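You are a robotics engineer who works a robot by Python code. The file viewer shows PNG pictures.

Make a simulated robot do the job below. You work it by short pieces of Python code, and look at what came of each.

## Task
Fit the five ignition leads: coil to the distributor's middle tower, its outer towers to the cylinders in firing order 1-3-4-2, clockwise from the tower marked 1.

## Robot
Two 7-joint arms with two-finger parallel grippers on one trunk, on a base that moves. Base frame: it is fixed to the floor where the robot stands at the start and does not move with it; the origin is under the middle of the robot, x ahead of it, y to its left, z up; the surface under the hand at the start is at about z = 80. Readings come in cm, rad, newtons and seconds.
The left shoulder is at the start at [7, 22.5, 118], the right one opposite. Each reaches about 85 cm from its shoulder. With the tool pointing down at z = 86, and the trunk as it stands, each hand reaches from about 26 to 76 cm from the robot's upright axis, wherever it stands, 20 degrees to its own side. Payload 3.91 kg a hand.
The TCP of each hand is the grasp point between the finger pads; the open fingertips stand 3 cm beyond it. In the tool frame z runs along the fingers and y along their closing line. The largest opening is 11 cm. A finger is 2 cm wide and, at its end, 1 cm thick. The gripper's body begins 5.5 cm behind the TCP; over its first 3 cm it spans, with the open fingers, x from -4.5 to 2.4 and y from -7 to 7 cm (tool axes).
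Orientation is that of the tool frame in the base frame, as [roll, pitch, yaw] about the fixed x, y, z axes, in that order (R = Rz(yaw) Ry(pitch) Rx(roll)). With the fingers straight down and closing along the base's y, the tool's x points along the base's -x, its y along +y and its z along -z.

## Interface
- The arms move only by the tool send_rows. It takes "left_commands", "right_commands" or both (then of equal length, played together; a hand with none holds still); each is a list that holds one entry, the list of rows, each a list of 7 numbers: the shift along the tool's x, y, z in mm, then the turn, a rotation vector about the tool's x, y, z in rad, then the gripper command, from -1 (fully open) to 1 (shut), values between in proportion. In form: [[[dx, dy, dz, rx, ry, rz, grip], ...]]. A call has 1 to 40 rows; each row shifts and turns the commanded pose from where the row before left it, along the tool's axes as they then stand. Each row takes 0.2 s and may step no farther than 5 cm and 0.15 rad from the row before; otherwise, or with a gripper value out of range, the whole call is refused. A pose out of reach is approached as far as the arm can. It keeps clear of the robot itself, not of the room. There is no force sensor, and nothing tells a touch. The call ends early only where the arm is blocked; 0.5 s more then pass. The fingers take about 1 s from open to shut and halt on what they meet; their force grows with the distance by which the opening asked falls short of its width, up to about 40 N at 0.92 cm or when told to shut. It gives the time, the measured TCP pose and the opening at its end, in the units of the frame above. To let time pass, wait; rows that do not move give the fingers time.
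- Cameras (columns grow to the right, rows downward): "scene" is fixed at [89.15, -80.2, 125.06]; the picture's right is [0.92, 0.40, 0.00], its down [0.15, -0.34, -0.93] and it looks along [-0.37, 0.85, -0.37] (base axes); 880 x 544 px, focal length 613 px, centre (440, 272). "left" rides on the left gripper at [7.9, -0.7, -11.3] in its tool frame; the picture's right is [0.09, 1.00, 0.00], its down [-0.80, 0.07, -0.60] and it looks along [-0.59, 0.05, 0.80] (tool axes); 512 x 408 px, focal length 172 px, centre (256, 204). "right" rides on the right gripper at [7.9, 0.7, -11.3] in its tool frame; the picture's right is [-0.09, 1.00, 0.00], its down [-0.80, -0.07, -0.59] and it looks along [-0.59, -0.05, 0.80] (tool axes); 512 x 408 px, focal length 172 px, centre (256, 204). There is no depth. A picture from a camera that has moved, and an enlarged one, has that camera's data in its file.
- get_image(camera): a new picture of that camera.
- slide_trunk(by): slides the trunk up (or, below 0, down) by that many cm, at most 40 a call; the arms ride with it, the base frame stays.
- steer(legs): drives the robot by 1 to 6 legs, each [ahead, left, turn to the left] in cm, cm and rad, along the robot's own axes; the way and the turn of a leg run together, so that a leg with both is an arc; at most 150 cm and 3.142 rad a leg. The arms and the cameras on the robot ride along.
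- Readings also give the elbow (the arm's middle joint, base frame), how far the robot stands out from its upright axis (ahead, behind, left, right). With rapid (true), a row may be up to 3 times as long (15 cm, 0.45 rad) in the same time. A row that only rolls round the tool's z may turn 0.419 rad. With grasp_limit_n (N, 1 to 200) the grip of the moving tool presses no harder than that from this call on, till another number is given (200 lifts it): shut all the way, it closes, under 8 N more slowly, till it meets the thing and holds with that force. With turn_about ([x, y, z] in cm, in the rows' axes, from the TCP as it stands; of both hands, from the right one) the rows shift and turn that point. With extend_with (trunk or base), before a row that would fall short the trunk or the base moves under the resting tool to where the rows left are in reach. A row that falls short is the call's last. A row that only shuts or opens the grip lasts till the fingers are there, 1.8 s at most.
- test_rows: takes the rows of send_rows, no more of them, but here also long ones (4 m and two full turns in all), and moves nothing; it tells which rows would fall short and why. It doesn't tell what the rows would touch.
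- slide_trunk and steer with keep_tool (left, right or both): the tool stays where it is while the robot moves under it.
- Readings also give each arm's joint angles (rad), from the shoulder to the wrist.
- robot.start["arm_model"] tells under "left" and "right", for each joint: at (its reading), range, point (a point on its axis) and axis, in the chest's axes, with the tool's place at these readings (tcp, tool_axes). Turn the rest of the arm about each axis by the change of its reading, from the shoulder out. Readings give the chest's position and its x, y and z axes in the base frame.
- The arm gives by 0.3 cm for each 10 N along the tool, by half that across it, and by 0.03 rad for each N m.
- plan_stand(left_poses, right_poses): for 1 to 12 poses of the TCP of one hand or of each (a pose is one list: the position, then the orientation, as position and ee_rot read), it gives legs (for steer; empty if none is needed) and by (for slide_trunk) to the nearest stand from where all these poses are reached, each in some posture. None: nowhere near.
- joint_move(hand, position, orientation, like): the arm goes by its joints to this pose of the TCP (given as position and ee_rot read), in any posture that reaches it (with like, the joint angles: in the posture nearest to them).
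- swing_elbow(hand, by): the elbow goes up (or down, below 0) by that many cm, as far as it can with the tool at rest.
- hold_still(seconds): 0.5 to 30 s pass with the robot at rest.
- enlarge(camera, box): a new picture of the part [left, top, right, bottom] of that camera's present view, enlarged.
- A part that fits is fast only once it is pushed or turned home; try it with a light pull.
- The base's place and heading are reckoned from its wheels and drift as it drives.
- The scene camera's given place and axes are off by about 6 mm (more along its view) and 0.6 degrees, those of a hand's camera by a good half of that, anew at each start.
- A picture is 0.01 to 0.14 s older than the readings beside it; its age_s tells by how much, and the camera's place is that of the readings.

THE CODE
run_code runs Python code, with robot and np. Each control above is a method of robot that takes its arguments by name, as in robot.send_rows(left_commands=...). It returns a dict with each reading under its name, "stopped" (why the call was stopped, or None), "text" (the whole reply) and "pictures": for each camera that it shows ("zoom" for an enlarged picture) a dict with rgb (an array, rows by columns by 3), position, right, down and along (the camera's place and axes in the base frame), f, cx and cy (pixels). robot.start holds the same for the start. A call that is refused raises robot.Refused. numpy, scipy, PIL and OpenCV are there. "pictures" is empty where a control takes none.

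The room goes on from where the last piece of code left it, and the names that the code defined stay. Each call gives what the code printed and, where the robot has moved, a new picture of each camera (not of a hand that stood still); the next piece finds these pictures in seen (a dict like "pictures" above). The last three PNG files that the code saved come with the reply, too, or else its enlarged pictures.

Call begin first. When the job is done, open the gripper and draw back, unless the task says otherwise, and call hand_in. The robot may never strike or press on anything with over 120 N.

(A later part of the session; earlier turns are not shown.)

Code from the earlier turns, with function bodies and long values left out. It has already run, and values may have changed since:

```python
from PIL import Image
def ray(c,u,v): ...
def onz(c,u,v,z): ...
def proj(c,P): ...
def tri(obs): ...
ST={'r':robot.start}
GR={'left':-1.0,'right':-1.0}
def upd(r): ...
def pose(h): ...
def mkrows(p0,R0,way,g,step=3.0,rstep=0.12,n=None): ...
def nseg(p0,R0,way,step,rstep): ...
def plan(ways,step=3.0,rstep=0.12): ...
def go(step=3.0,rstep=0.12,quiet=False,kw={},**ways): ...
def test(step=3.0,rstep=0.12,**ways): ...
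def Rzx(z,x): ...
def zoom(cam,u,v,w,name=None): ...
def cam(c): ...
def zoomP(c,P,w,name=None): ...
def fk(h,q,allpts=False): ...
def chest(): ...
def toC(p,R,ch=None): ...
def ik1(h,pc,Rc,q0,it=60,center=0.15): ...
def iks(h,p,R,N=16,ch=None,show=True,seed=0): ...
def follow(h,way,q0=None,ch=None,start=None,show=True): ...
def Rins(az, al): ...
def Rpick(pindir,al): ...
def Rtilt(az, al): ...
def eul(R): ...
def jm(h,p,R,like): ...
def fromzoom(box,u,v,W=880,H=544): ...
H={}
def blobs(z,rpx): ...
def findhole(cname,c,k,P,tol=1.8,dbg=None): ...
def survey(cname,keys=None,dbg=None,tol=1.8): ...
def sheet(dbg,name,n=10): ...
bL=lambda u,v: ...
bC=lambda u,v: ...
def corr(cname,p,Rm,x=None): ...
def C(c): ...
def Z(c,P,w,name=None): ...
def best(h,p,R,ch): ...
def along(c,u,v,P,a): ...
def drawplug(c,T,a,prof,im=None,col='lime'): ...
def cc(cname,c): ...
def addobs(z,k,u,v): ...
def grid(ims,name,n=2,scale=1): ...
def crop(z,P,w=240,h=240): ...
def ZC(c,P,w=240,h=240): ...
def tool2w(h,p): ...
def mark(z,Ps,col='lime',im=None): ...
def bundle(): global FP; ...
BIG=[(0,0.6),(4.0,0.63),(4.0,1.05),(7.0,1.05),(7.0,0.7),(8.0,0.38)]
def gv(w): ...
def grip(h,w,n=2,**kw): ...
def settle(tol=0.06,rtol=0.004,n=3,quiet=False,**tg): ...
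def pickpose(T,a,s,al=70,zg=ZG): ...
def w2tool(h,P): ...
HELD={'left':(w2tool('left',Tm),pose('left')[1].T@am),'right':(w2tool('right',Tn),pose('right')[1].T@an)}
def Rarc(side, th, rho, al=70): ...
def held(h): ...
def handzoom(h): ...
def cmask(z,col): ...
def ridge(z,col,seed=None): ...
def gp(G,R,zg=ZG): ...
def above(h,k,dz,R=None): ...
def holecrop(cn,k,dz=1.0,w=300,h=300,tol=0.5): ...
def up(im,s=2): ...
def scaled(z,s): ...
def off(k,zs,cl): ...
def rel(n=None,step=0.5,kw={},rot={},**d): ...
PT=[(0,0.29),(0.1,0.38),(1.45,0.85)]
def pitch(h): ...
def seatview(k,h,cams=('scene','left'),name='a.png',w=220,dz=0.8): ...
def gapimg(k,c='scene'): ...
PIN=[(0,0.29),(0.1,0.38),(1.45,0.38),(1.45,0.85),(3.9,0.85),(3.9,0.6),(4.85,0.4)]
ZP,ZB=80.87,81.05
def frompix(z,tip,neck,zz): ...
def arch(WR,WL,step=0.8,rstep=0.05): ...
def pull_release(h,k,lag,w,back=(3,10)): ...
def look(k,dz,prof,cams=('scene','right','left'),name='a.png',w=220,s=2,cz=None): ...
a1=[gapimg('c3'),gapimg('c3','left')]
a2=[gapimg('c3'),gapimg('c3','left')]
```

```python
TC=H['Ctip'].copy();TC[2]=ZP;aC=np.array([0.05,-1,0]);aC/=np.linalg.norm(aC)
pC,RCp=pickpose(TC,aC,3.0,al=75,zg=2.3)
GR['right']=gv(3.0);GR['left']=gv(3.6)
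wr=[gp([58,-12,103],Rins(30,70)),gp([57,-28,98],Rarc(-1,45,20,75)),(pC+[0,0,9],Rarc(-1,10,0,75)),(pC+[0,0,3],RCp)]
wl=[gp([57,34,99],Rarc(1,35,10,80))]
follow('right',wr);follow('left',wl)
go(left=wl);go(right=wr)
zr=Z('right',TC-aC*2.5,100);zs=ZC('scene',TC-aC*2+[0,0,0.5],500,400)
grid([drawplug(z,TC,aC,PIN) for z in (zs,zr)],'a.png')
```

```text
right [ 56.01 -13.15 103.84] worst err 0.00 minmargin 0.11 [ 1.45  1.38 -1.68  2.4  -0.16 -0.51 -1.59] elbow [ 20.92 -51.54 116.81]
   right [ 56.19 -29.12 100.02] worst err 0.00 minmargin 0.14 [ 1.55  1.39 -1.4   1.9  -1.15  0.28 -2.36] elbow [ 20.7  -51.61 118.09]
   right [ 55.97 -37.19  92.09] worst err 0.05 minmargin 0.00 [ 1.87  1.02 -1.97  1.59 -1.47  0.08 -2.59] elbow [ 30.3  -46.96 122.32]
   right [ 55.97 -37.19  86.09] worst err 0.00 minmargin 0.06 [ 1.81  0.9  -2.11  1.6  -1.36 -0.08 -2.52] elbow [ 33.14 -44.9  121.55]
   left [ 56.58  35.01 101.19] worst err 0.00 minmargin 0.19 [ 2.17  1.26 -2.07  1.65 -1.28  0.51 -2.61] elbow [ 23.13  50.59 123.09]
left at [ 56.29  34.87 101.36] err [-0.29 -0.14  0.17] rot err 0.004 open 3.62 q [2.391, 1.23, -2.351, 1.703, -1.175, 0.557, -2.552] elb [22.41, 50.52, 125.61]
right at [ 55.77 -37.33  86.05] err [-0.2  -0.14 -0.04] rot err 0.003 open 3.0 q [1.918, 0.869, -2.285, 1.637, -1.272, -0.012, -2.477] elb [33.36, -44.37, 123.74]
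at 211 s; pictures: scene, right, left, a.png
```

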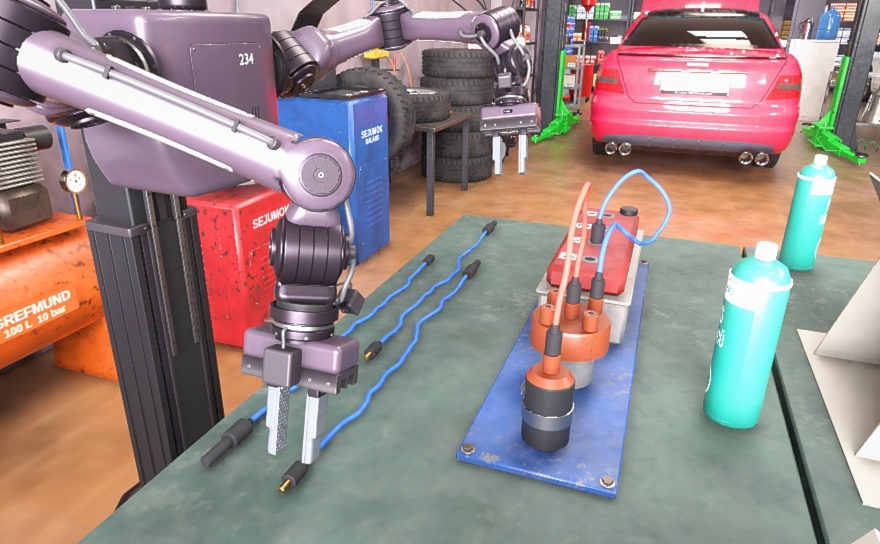

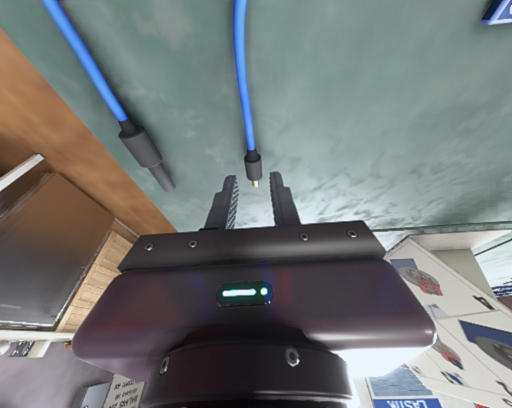

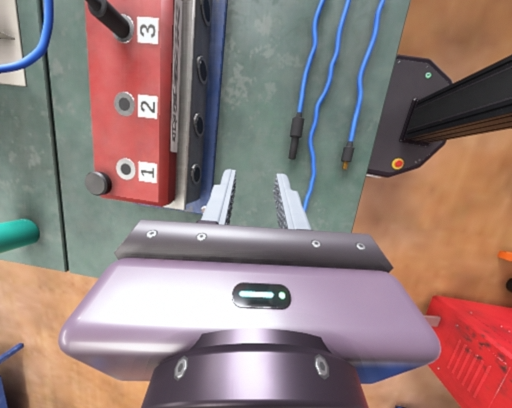

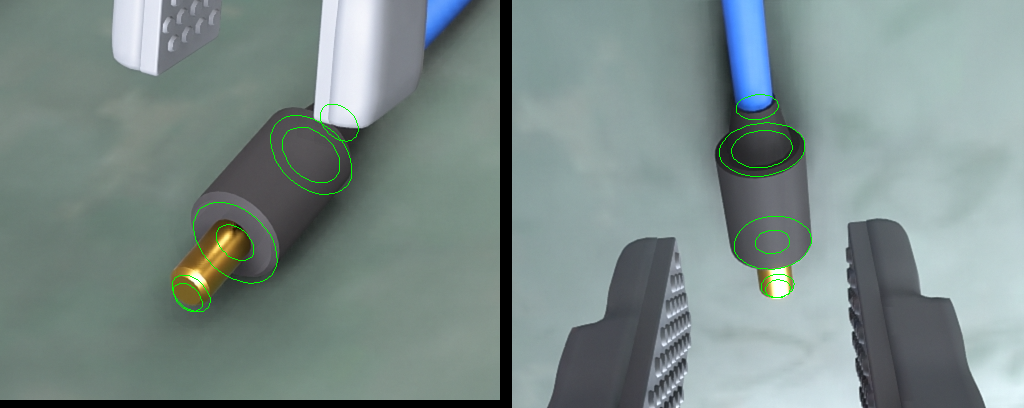

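```python
def pick(h,T,a,s,al,zg,lift):
    p,R=pickpose(T,a,s,al=al,zg=zg)
    go(**{h:[(p+[0,0,1.2],R),(p,R)]},step=0.5)
    grip(h,None,n=3)
    at=pose(h)[1].T@a;HELD[h]=(np.array([0,0,zg+0.03])+at*s,at);print(HELD[h],w2tool(h,T))
    h0=handzoom(h);s0=ZC('scene',T-a*s*0.7+[0,0,0.5],500,400)
    rel(**{h:lift},step=0.3)
    h1=handzoom(h);s1=ZC('scene',T-a*s*0.7+[0,0,0.5],500,400)
    grid([s0,h0,s1,h1],'a.png')
    return ST['r'][h+'_opening']>1.3
if pick('right',TC,aC,3.0,75,2.28,[0,0,1.5]):
    go(right=[gp([58,-39,88],Rarc(-1,10,0,75),2.3),gp([59,-38,94],Rarc(-1,25,5,75),2.3)],step=1.0,rstep=0.04)
    robot.hold_still(seconds=0.5)
    zl=Z('left',[53,24,81],100);zs=ZC('scene',[53,24,81],500,400);grid([zs,zl],'b.png')
```

```text
right at [ 56.17 -37.11  83.26] err [0.2  0.08 0.19] rot err 0.003 open 2.99 q [1.843, 0.84, -2.29, 1.592, -1.211, -0.033, -2.475] elb [34.16, -43.98, 122.63]
right opening 1.56 None
(array([-2.9 , -0.  ,  3.08]), array([-0.97, -0.  ,  0.26])) [-2.96 -0.24  3.26]
right moved [-0.08  0.08  1.34] to [ 56.12 -37.    84.6 ] open 1.56 
right at [ 58.85 -38.49  96.27] err [ 0.04 -0.09  0.01] rot err 0.008 open 1.55 q [2.098, 1.066, -2.175, 1.499, -1.309, 0.38, -2.693] elb [27.92, -48.12, 125.03]
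at 219 s; pictures: scene, right, a.png, b.png
```

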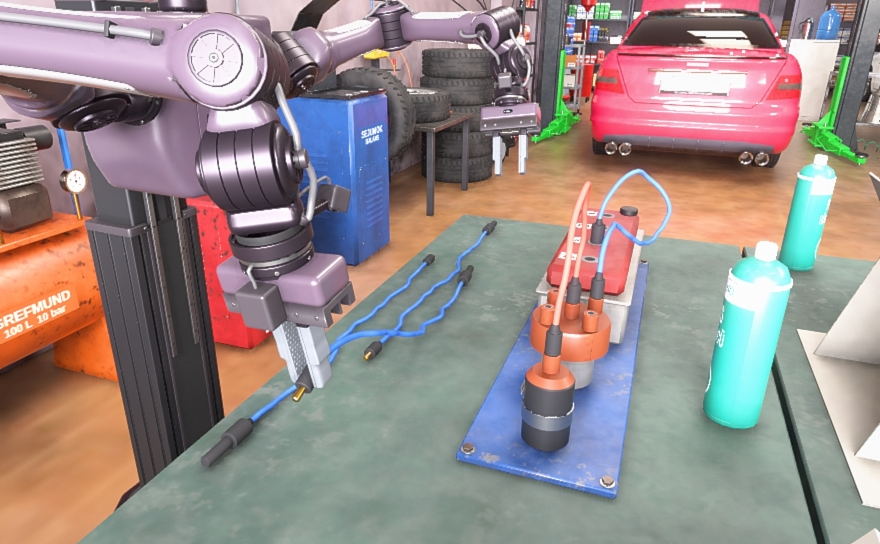

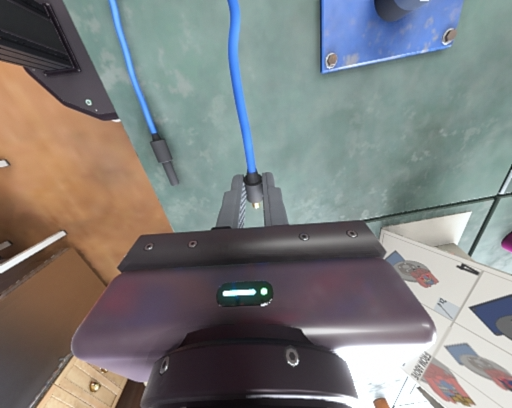

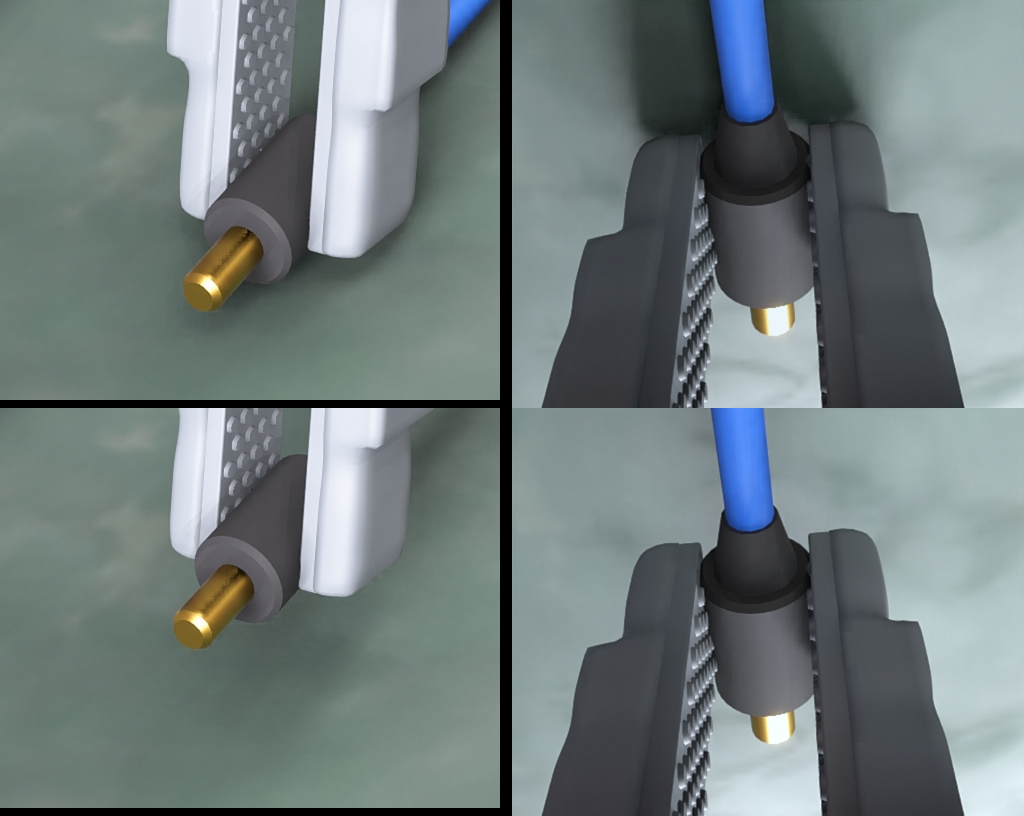

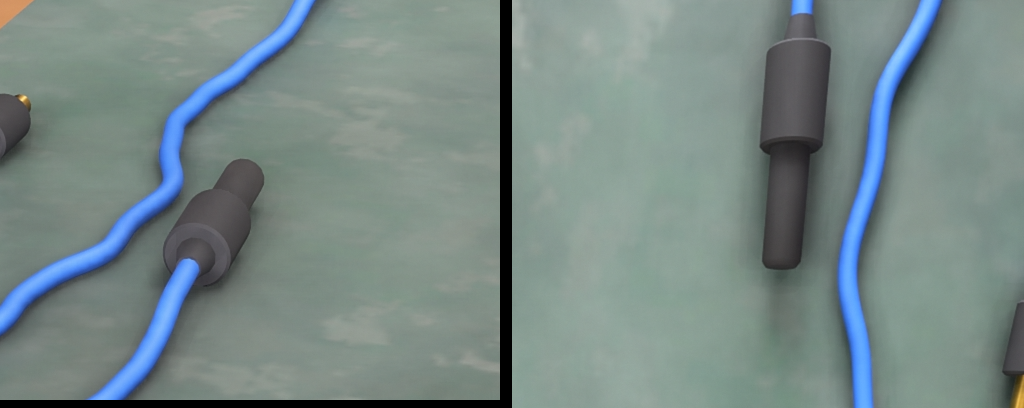

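```python
go(right=[gp([63,-43,94],Rarc(-1,28,10,75),2.3)],step=1.0,rstep=0.04)
robot.hold_still(seconds=0.5)
zl=Z('left',[53,17,81],100);zs=ZC('scene',[53,17,81],500,400);grid([zs,zl],'b.png')
```

```text
right at [ 62.5  -43.43  96.15] err [-0.11  0.07 -0.06] rot err 0.007 open 1.55 q [2.044, 1.054, -2.18, 1.272, -1.22, 0.456, -2.834] elb [28.2, -47.95, 124.33]
at 222 s; pictures: scene, right, b.png
```

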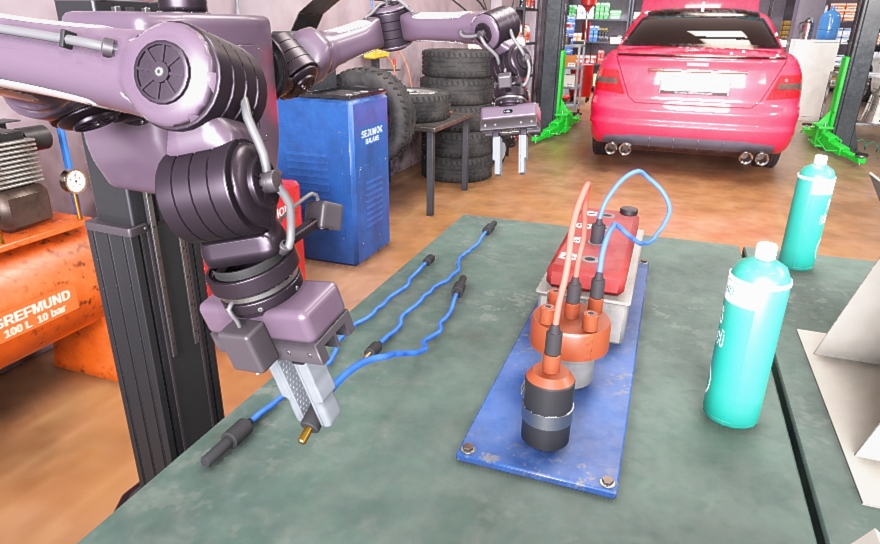

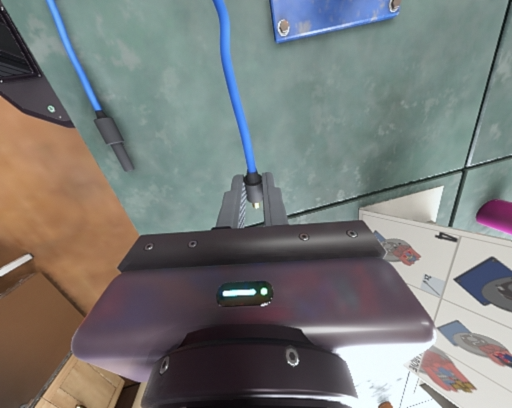

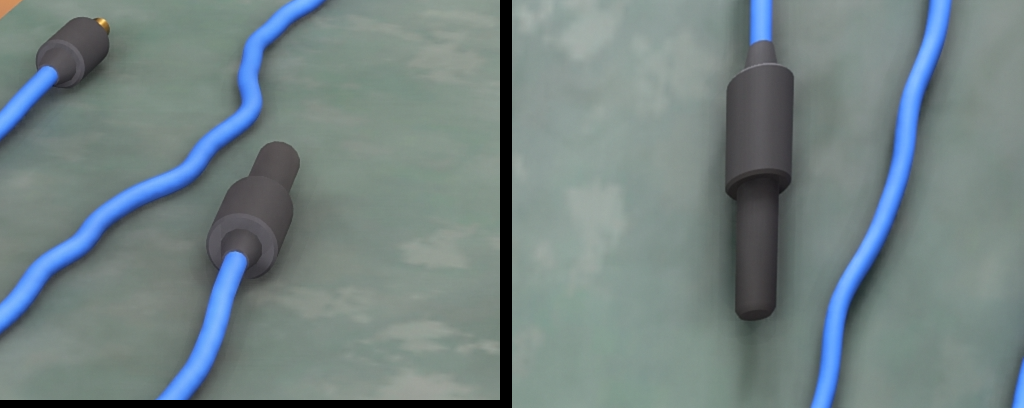

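```python
print(tri([(zs,279,162),(zl,244,311)]),tri([(zs,235,260),(zl,250,43)]))
Tq=tri([(zs,279,162),(zl,244,311)])[0];Nq=tri([(zs,235,260),(zl,250,43)])[0];aq=Tq-Nq;print(np.linalg.norm(aq),aq);aq[2]=0;aq/=np.linalg.norm(aq);Tq[2]=ZB
pP,RP=pickpose(Tq,aq,5.7,al=80,zg=2.02)
wl=[(pP+[0,2,9],RP),(pP+[0,0,3],RP)]
follow('left',wl);go(left=wl,step=2.5)
zr=Z('left',Tq-aq*4.5,130);zs=ZC('scene',Tq-aq*4+[0,0,0.5],500,400)
grid([drawplug(z,Tq,aq,BIG) for z in (zs,zr)],'a.png')
```

```text
(array([52.63, 20.37, 80.95]), [0.04, 0.04]) (array([54.31, 12.39, 81.11]), [0.03, 0.03])
8.165111323633287 [-1.69  7.99 -0.16]
   left [53.88 16.45 92.04] worst err 0.00 minmargin 0.13 [ 1.99  0.46 -2.12  1.74 -1.34  0.28 -1.75] elbow [ 39.29  34.16 128.03]
   left [53.88 14.45 86.04] worst err 0.00 minmargin 0.17 [ 1.86  0.37 -2.16  1.67 -1.24  0.21 -1.7 ] elbow [ 41.22  31.8  124.98]
left at [54.09 14.62 85.66] err [ 0.21  0.17 -0.38] rot err 0.005 open 3.62 q [1.874, 0.368, -2.194, 1.679, -1.216, 0.206, -1.686] elb [41.18, 31.51, 125.52]
at 225 s; pictures: scene, left, a.png
```

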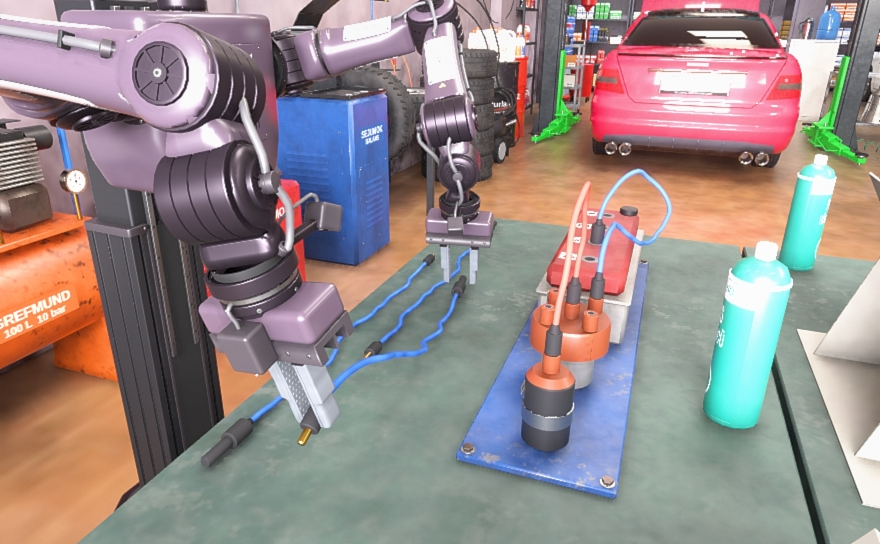

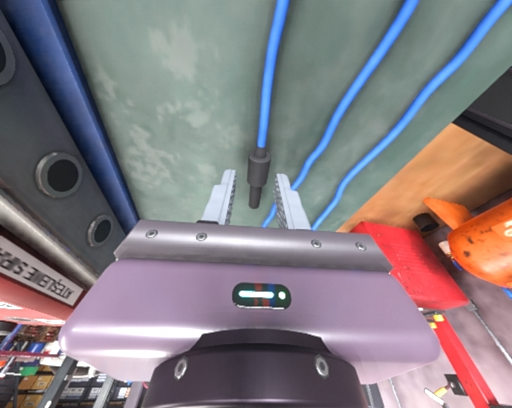

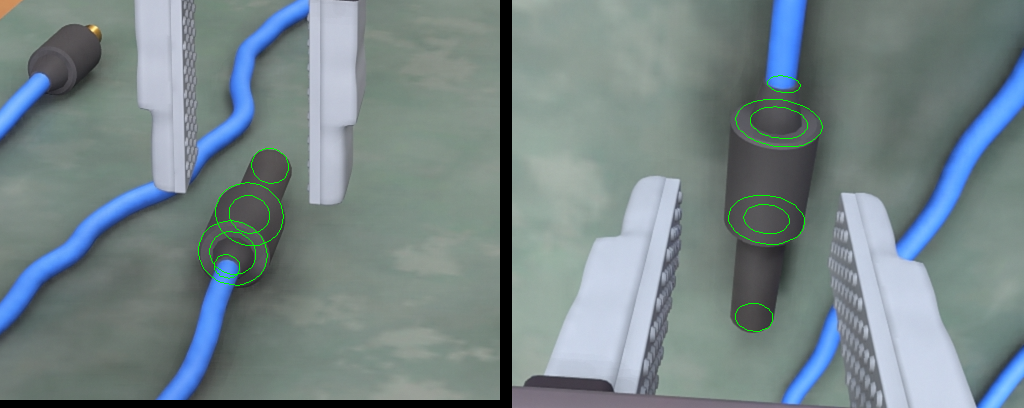

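```python
def pick(h,T,a,s,al,zg,lift):
    p,R=pickpose(T,a,s,al=al,zg=zg)
    go(**{h:[(p+[0,0,1.2],R)]},step=0.6)
    e=pose(h)[0]-(p+[0,0,1.2]);rel(**{h:np.array([0,0,-1.2])-0.6*e},step=0.4)
    grip(h,None,n=3)
    at=pose(h)[1].T@a;HELD[h]=(np.array([0,0,zg+0.03])+at*s,at);print(HELD[h],w2tool(h,T))
    h0=handzoom(h);s0=ZC('scene',T-a*s*0.7+[0,0,0.5],500,400)
    rel(**{h:lift},step=0.3)
    h1=handzoom(h);s1=ZC('scene',T-a*s*0.7+[0,0,0.5],500,400)
    grid([s0,h0,s1,h1],'a.png')
    return ST['r'][h+'_opening']>1.3
pick('left',Tq,aq,5.7,80,2.02,[0.1,-0.4,1.5])
```

```text
left at [53.83 14.51 84.23] err [-0.05  0.06 -0.01] rot err 0.006 open 3.62 q [1.843, 0.367, -2.201, 1.67, -1.192, 0.187, -1.686] elb [41.4, 31.47, 124.39]
left moved [ 0.02 -0.1  -1.01] to [53.85 14.41 83.22] open 3.6 
left opening 1.9 None
(array([-5.61, -0.01,  3.03]), array([-0.99, -0.  ,  0.17])) [-5.65  0.08  3.07]
left moved [ 0.04 -0.41  1.59] to [54.01 14.02 84.69] open 1.9
at 231 s; pictures: scene, left, a.png
```

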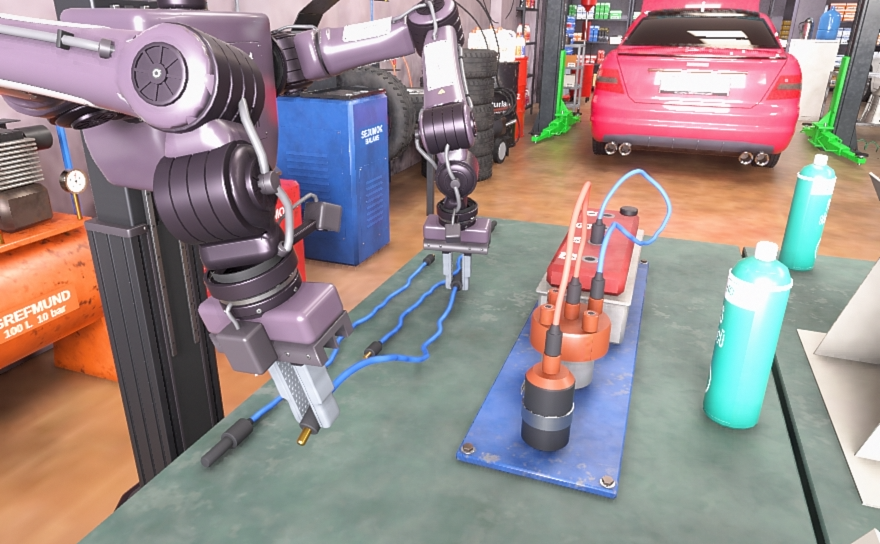

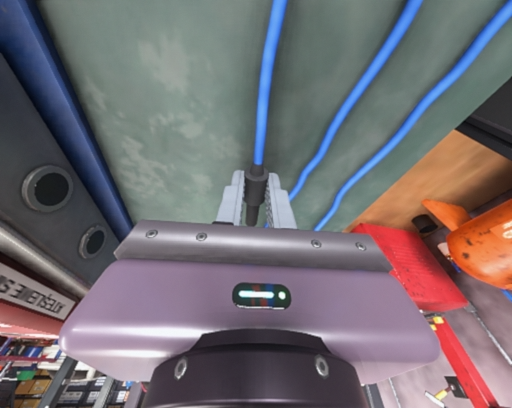

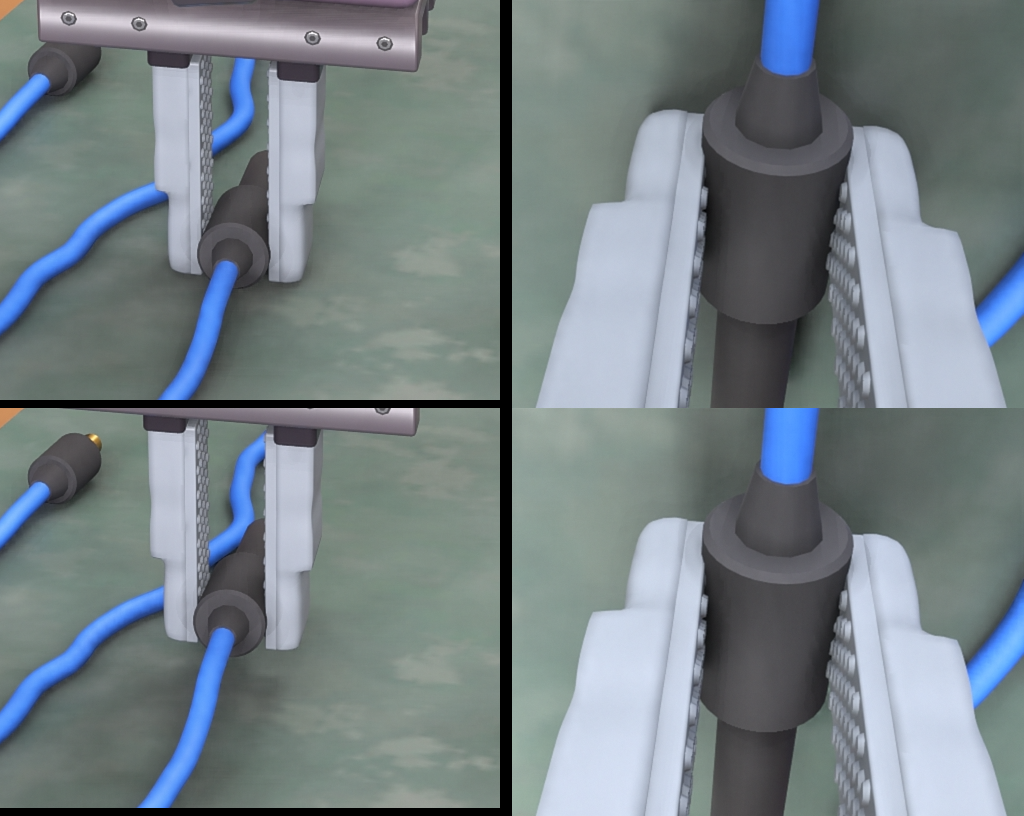

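```python
WR=[gp([62,-42,95],Rarc(-1,30,10,75),2.3),gp([61,-35,98],Rarc(-1,52,25,75),2.3),gp([63,-25,101],Rarc(-1,72,45,75),2.3),gp([67,-16,100],Rarc(-1,90,64,75),2.3)]
WL=[gp([55,13.5,92],Rarc(1,25,0,80),2.05),gp([58,13,98],Rarc(1,50,28,80),2.05),gp([61,13,102],Rarc(1,72,55,80),2.05),gp([64,14,104],Rarc(1,90,72,80),2.05)]
follow('right',WR);follow('left',WL);test(right=WR,left=WL)
arch(WR,WL)
ims=[]
for h,pf in (('right',PIN),('left',BIG)):
    Th,ah=held(h)
    ims+=[drawplug(ZC(c,Th-ah*(2 if h=='right' else 3.5),400,400),Th,ah,pf) for c in ('scene','right','left')]
grid(ims,'a.png',n=3)
```

```text
right [ 61.61 -42.58  97.19] worst err 0.00 minmargin 0.19 [ 2.05  1.08 -2.15  1.31 -1.24  0.46 -2.81] elbow [ 27.99 -48.42 124.36]
   right [ 60.06 -36.22  99.71] worst err 0.00 minmargin 0.27 [ 1.85  1.42 -1.83  1.67 -0.96  0.46 -2.47] elbow [ 19.86 -52.16 119.44]
   right [ 61.43 -26.31 102.05] worst err 0.00 minmargin 0.49 [ 1.52  1.51 -1.65  2.02 -0.37  0.14 -1.96] elbow [ 17.14 -52.64 117.77]
   right [ 65.   -16.97 100.6 ] worst err 0.00 minmargin 0.43 [ 1.24  1.24 -1.61  2.08  0.08 -0.4  -1.75] elbow [ 24.55 -50.48 114.25]
   left [55.   14.03 93.98] worst err 0.00 minmargin 0.29 [ 1.91  0.77 -1.97  1.81 -1.12  0.33 -2.07] elbow [ 35.48  41.62 125.13]
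   left [57.05 14.14 99.42] worst err 0.00 minmargin 0.39 [ 1.65  1.23 -1.68  2.13 -0.72 -0.01 -1.99] elbow [ 25.46  49.81 119.02]
   left [ 59.35  13.99 102.7 ] worst err 0.00 minmargin 0.24 [ 1.3   1.34 -1.56  2.27 -0.13 -0.42 -1.92] elbow [ 22.13  50.94 115.97]
   left [ 62.08  14.62 104.36] worst err 0.00 minmargin 0.24 [ 1.12  1.23 -1.5   2.25  0.25 -0.68 -1.87] elbow [ 24.44  49.78 113.21]
21 every row is in reach
[ 61.71 -42.31  97.38] [54.78 14.05 94.01] (1.54, 1.9) err 0.34 0.22
[ 59.99 -36.41  99.66] [57.14 14.18 99.38] (1.54, 1.9) err 0.21 0.11
[ 61.43 -26.33 102.12] [ 59.38  13.99 102.54] (1.54, 1.9) err 0.07 0.16
[ 65.06 -16.7  100.76] [ 62.22  14.68 104.34] (1.54, 1.9) err 0.32 0.15
at 245 s; pictures: scene, right, left, a.png
```

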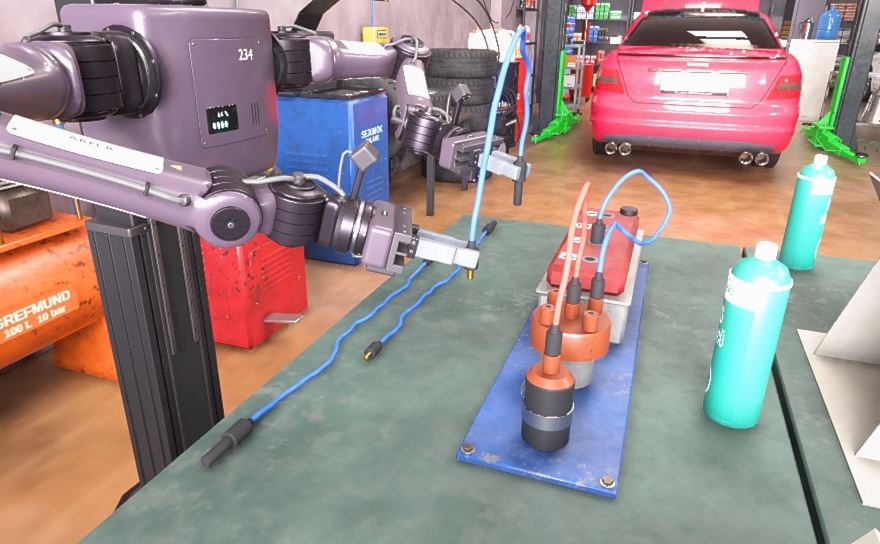

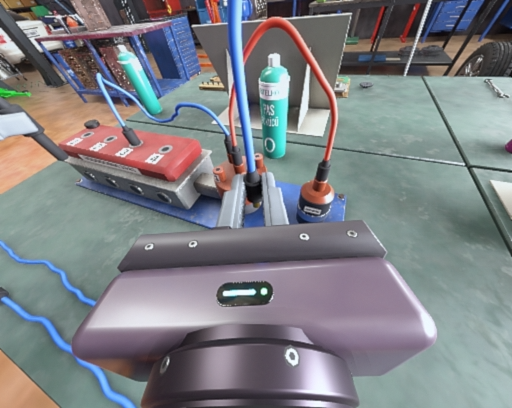

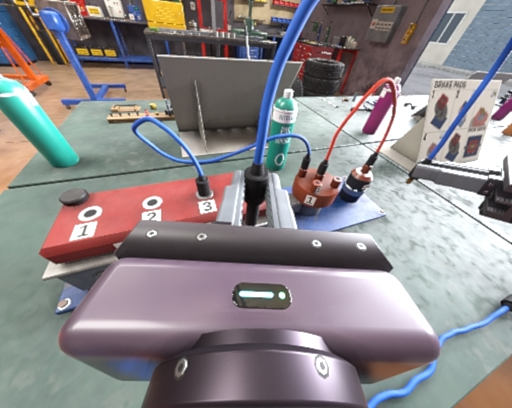

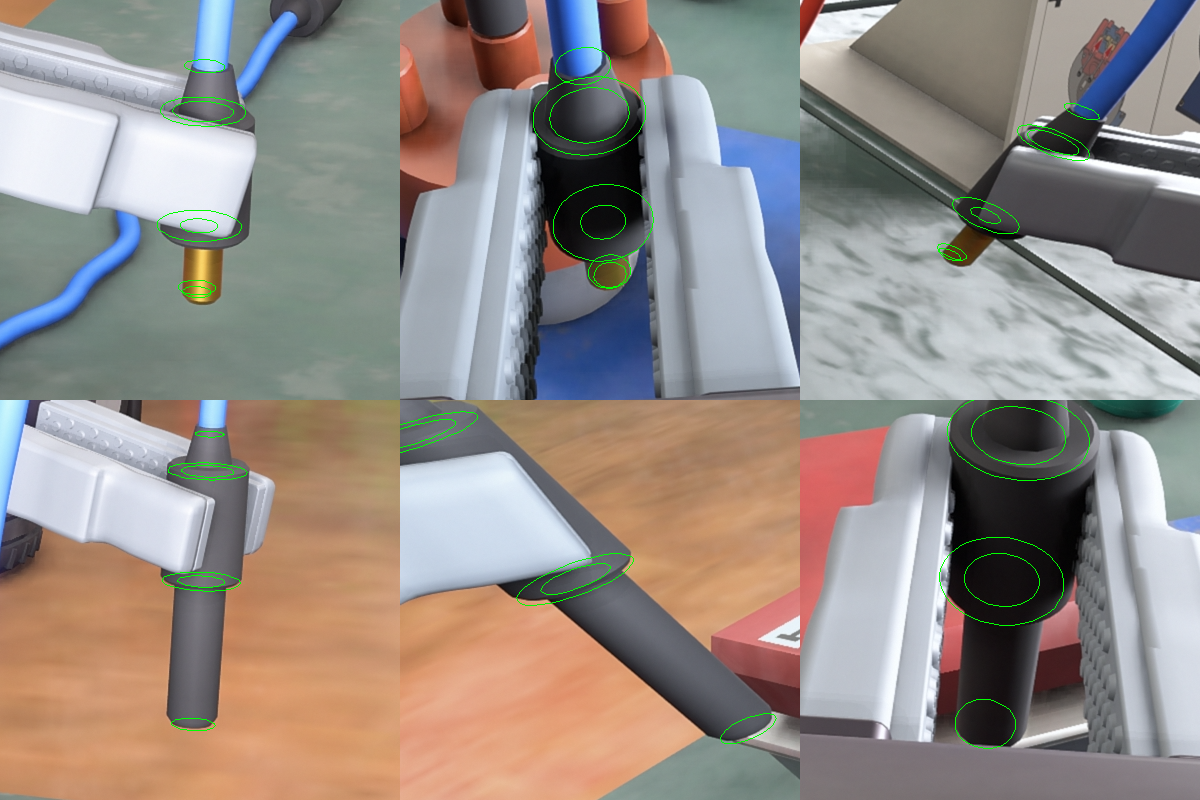

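```python
t,a=HELD['right'];HELD['right']=(t+0.15*a+[0,0,0.05],a)
RF=Rins(26,75);hd=np.array([np.cos(np.radians(26)),np.sin(np.radians(26)),0])
pF=above('right','FR',1.5,RF)[0]
WR=[(pF-hd*7+[0,-0.6,0.3],RF),(pF-hd*2.5+[0,-0.4,0],RF)];WL=[gp([66,13,104],Rins(-18,80),2.05)]*2
follow('right',WR+[(pF,RF)])
arch(WR,WL,step=0.7)
```

```text
right [ 72.62 -13.78  97.85] worst err 0.00 minmargin 0.55 [ 1.37  0.95 -1.79  1.75  0.15 -0.36 -1.67] elbow [ 32.12 -45.88 114.62]
   right [ 76.67 -11.61  97.55] worst err 0.00 minmargin 0.82 [ 1.32  0.81 -1.7   1.57  0.09 -0.33 -1.67] elbow [ 34.85 -43.   113.03]
   right [ 78.91 -10.12  97.55] worst err 0.00 minmargin 0.91 [ 1.3   0.72 -1.66  1.47  0.06 -0.31 -1.67] elbow [ 36.38 -41.04 112.36]
[ 72.46 -13.78  97.63] [ 64.04  13.55 104.61] (1.54, 1.9) err 0.27 0.27
[ 76.89 -11.83  97.43] [ 64.08  13.67 104.09] (1.54, 1.9) err 0.33 0.27
at 250 s; pictures: scene, right, left
```

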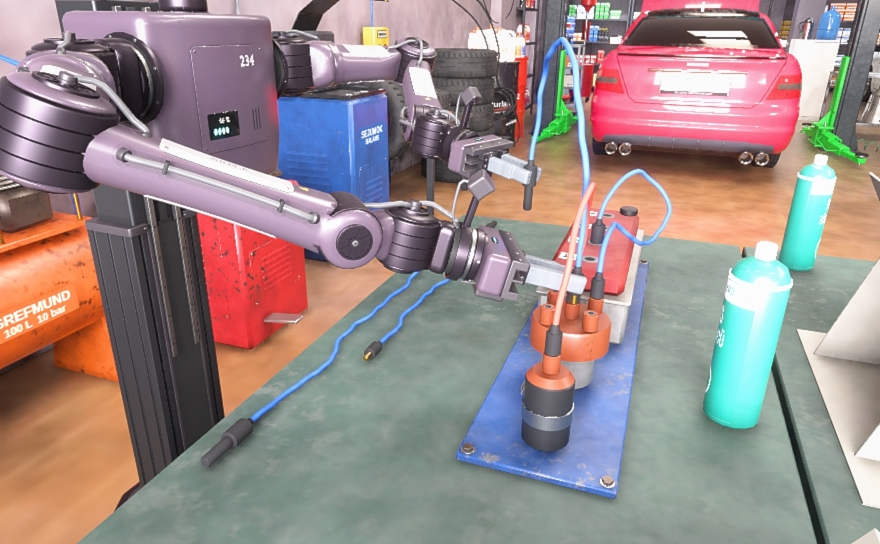

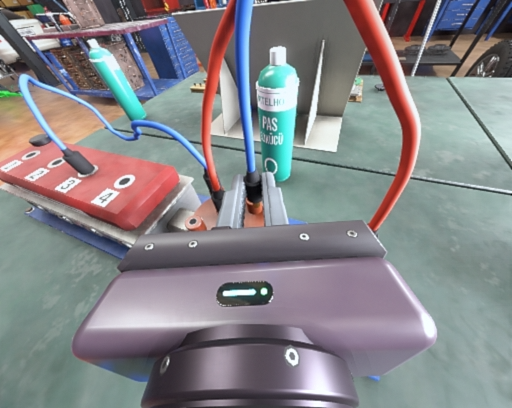

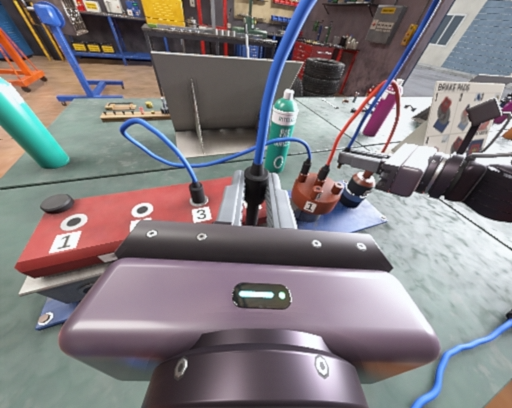

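```python
go(right=[(pF,RF)],step=0.5)
zf,i1=look('FR',1.5,PT)
Image.fromarray(zoom('scene',575,270,260)['rgb']).save('b.png')
```

```text
right at [ 78.89 -10.11  97.69] err [-0.02  0.01  0.14] rot err 0.001 open 1.54 q [1.513, 0.717, -1.929, 1.508, 0.131, -0.333, -1.501] elb [37.54, -40.77, 115.87]
FR [('scene', True), ('right', True), ('left', False)]
at 251 s; pictures: scene, right, a.png, b.png
```

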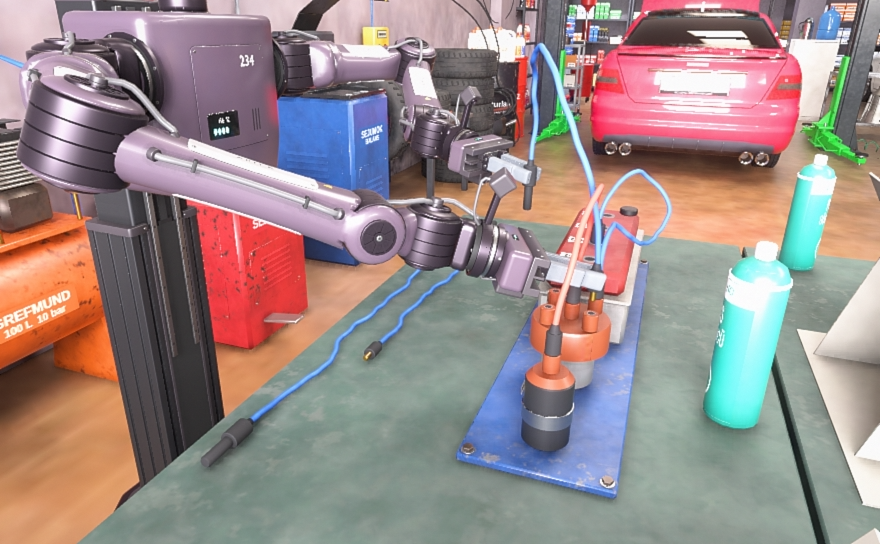

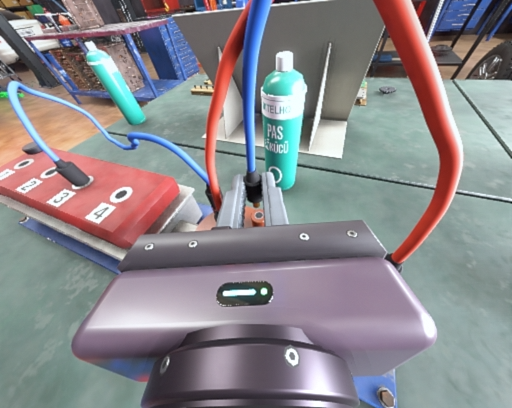

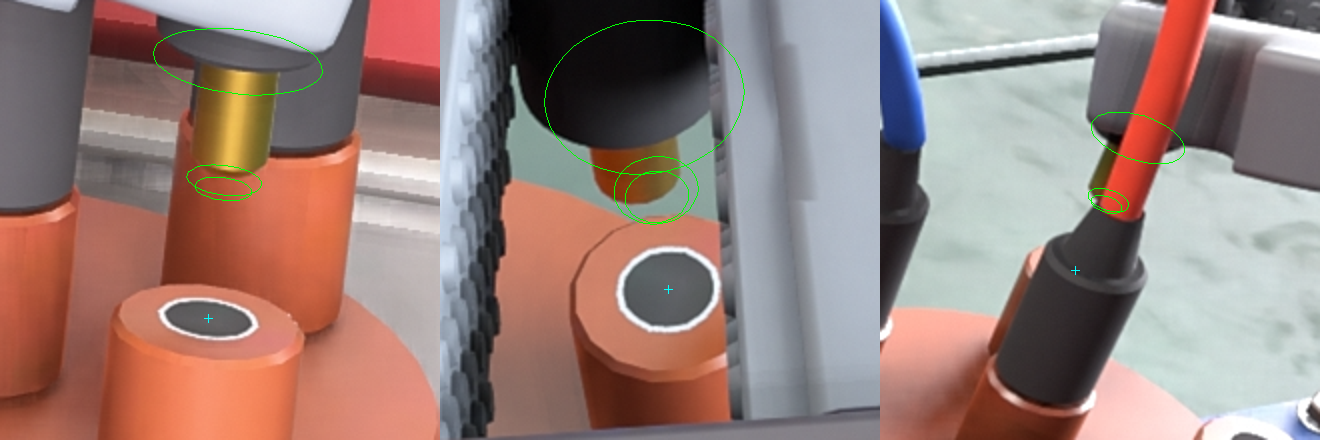

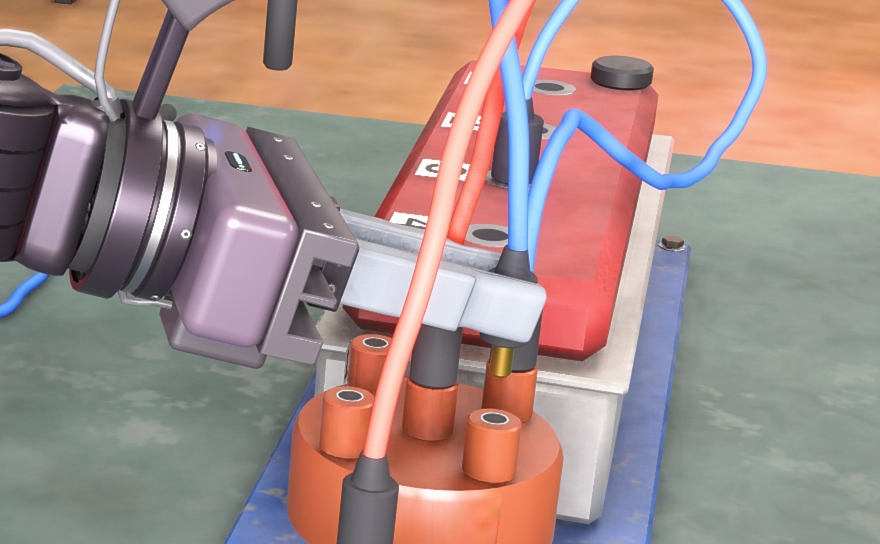

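```python
o=off('FR',zf,[(230,164),(198,177),None]);print(pitch('right'))
Tt=H['FR']+o
z1=scaled(ZC('scene',Tt+[0,0,2.4],260,320),2)
grid([drawplug(z1,Tt,[0,0,-1],PIN),handzoom('right')],'a.png')
```

```text
FR tip - hole [0.02 0.18 1.71] [0.01, 0.01]
75.0003372898471
at 251 s; pictures: a.png
```

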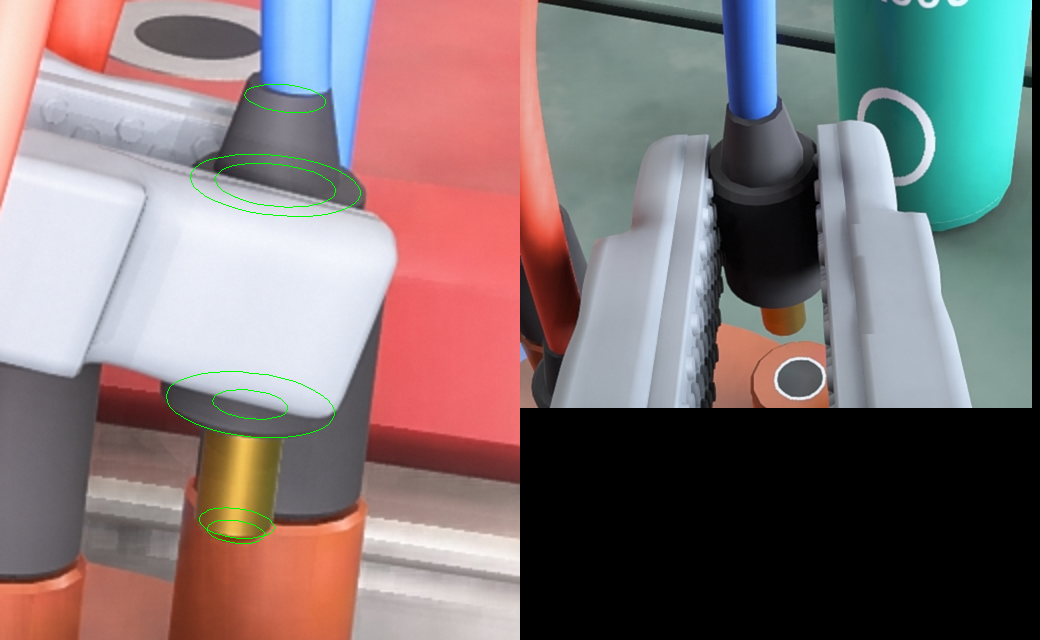

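```python
rel(right=np.array([0,-0.03,0.5])-o)
zf,i1=look('FR',0.5,PT,cams=('scene','right'))
```

```text
right moved [ 0.07 -0.03 -1.29] to [ 78.96 -10.14  96.4 ] open 1.54 
FR [('scene', True), ('right', False)]
at 252 s; pictures: scene, right, a.png
```

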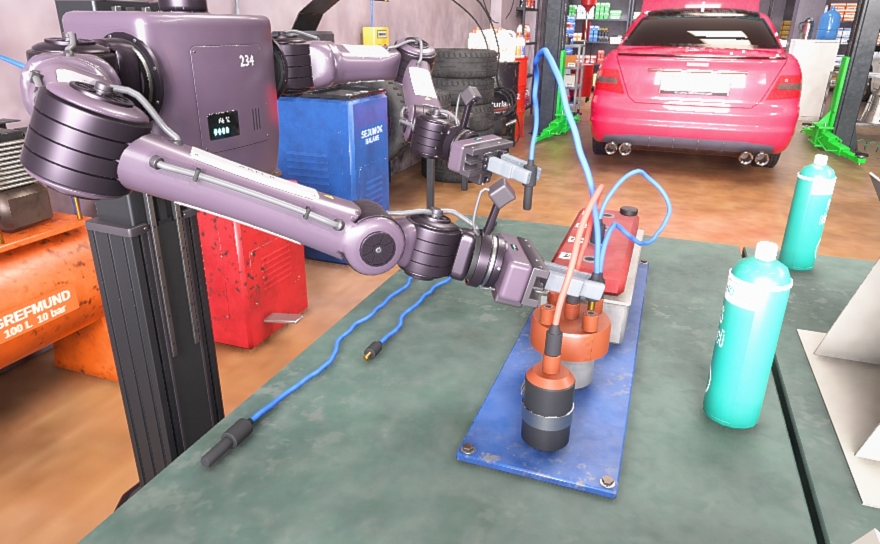

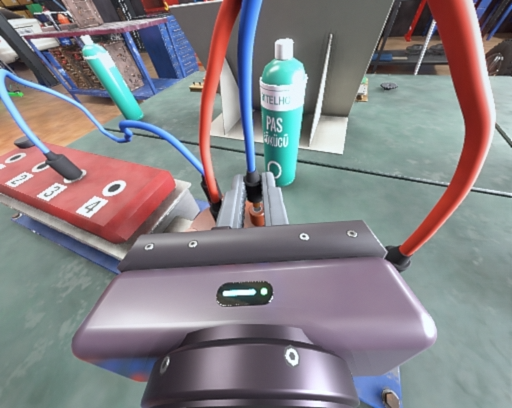

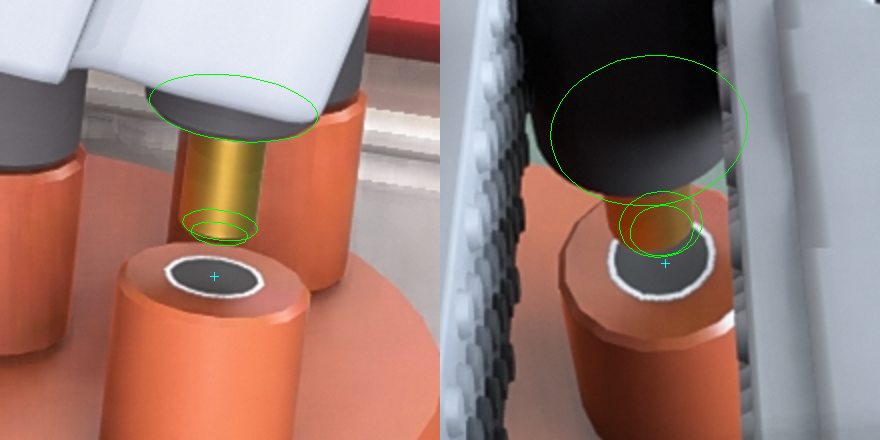

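```python
rel(right=[0.01,-0.06,-0.25],n=2)
rel(right=[0,0,-0.95],n=5);print(pitch('right'))
seatview('FR','right',cams=('scene',))
```

```text
right moved [-0.1  -0.14 -0.32] to [ 78.86 -10.28  96.08] open 1.54 
right moved [-0.04  0.03 -0.57] to [ 78.82 -10.25  95.51] open 1.54 
75.28698124134031
at 254 s; pictures: scene, right, a.png
```

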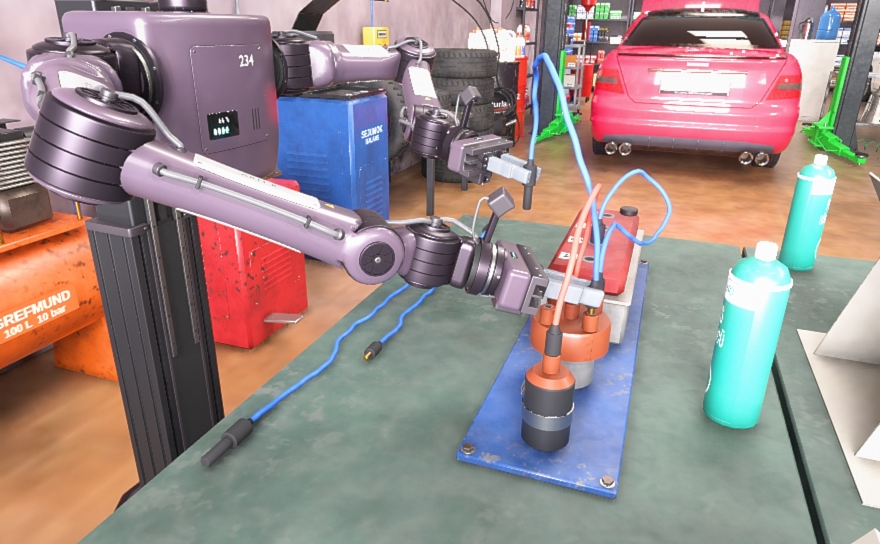

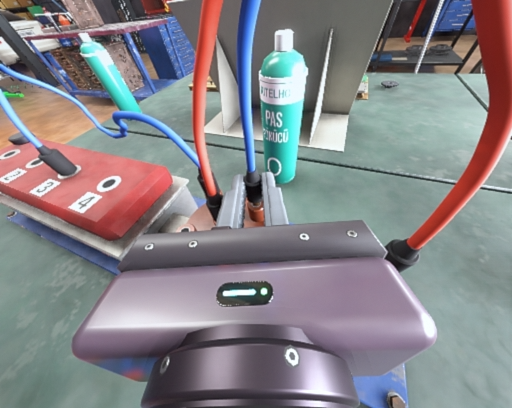

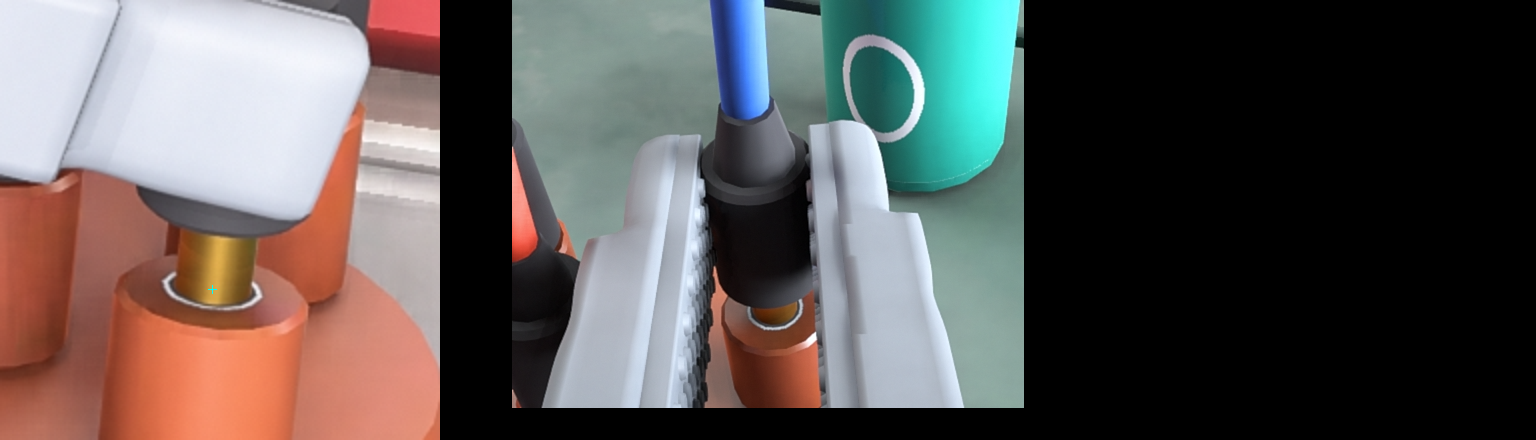

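```python
rel(right=[0,0,-1.65],n=10);print(pitch('right'))
seatview('FR','right',cams=('scene',))
```

```text
right moved [ 0.11 -0.01 -0.94] to [ 78.93 -10.26  94.57] open 1.54 
76.09099121922836
at 256 s; pictures: scene, right, a.png
```

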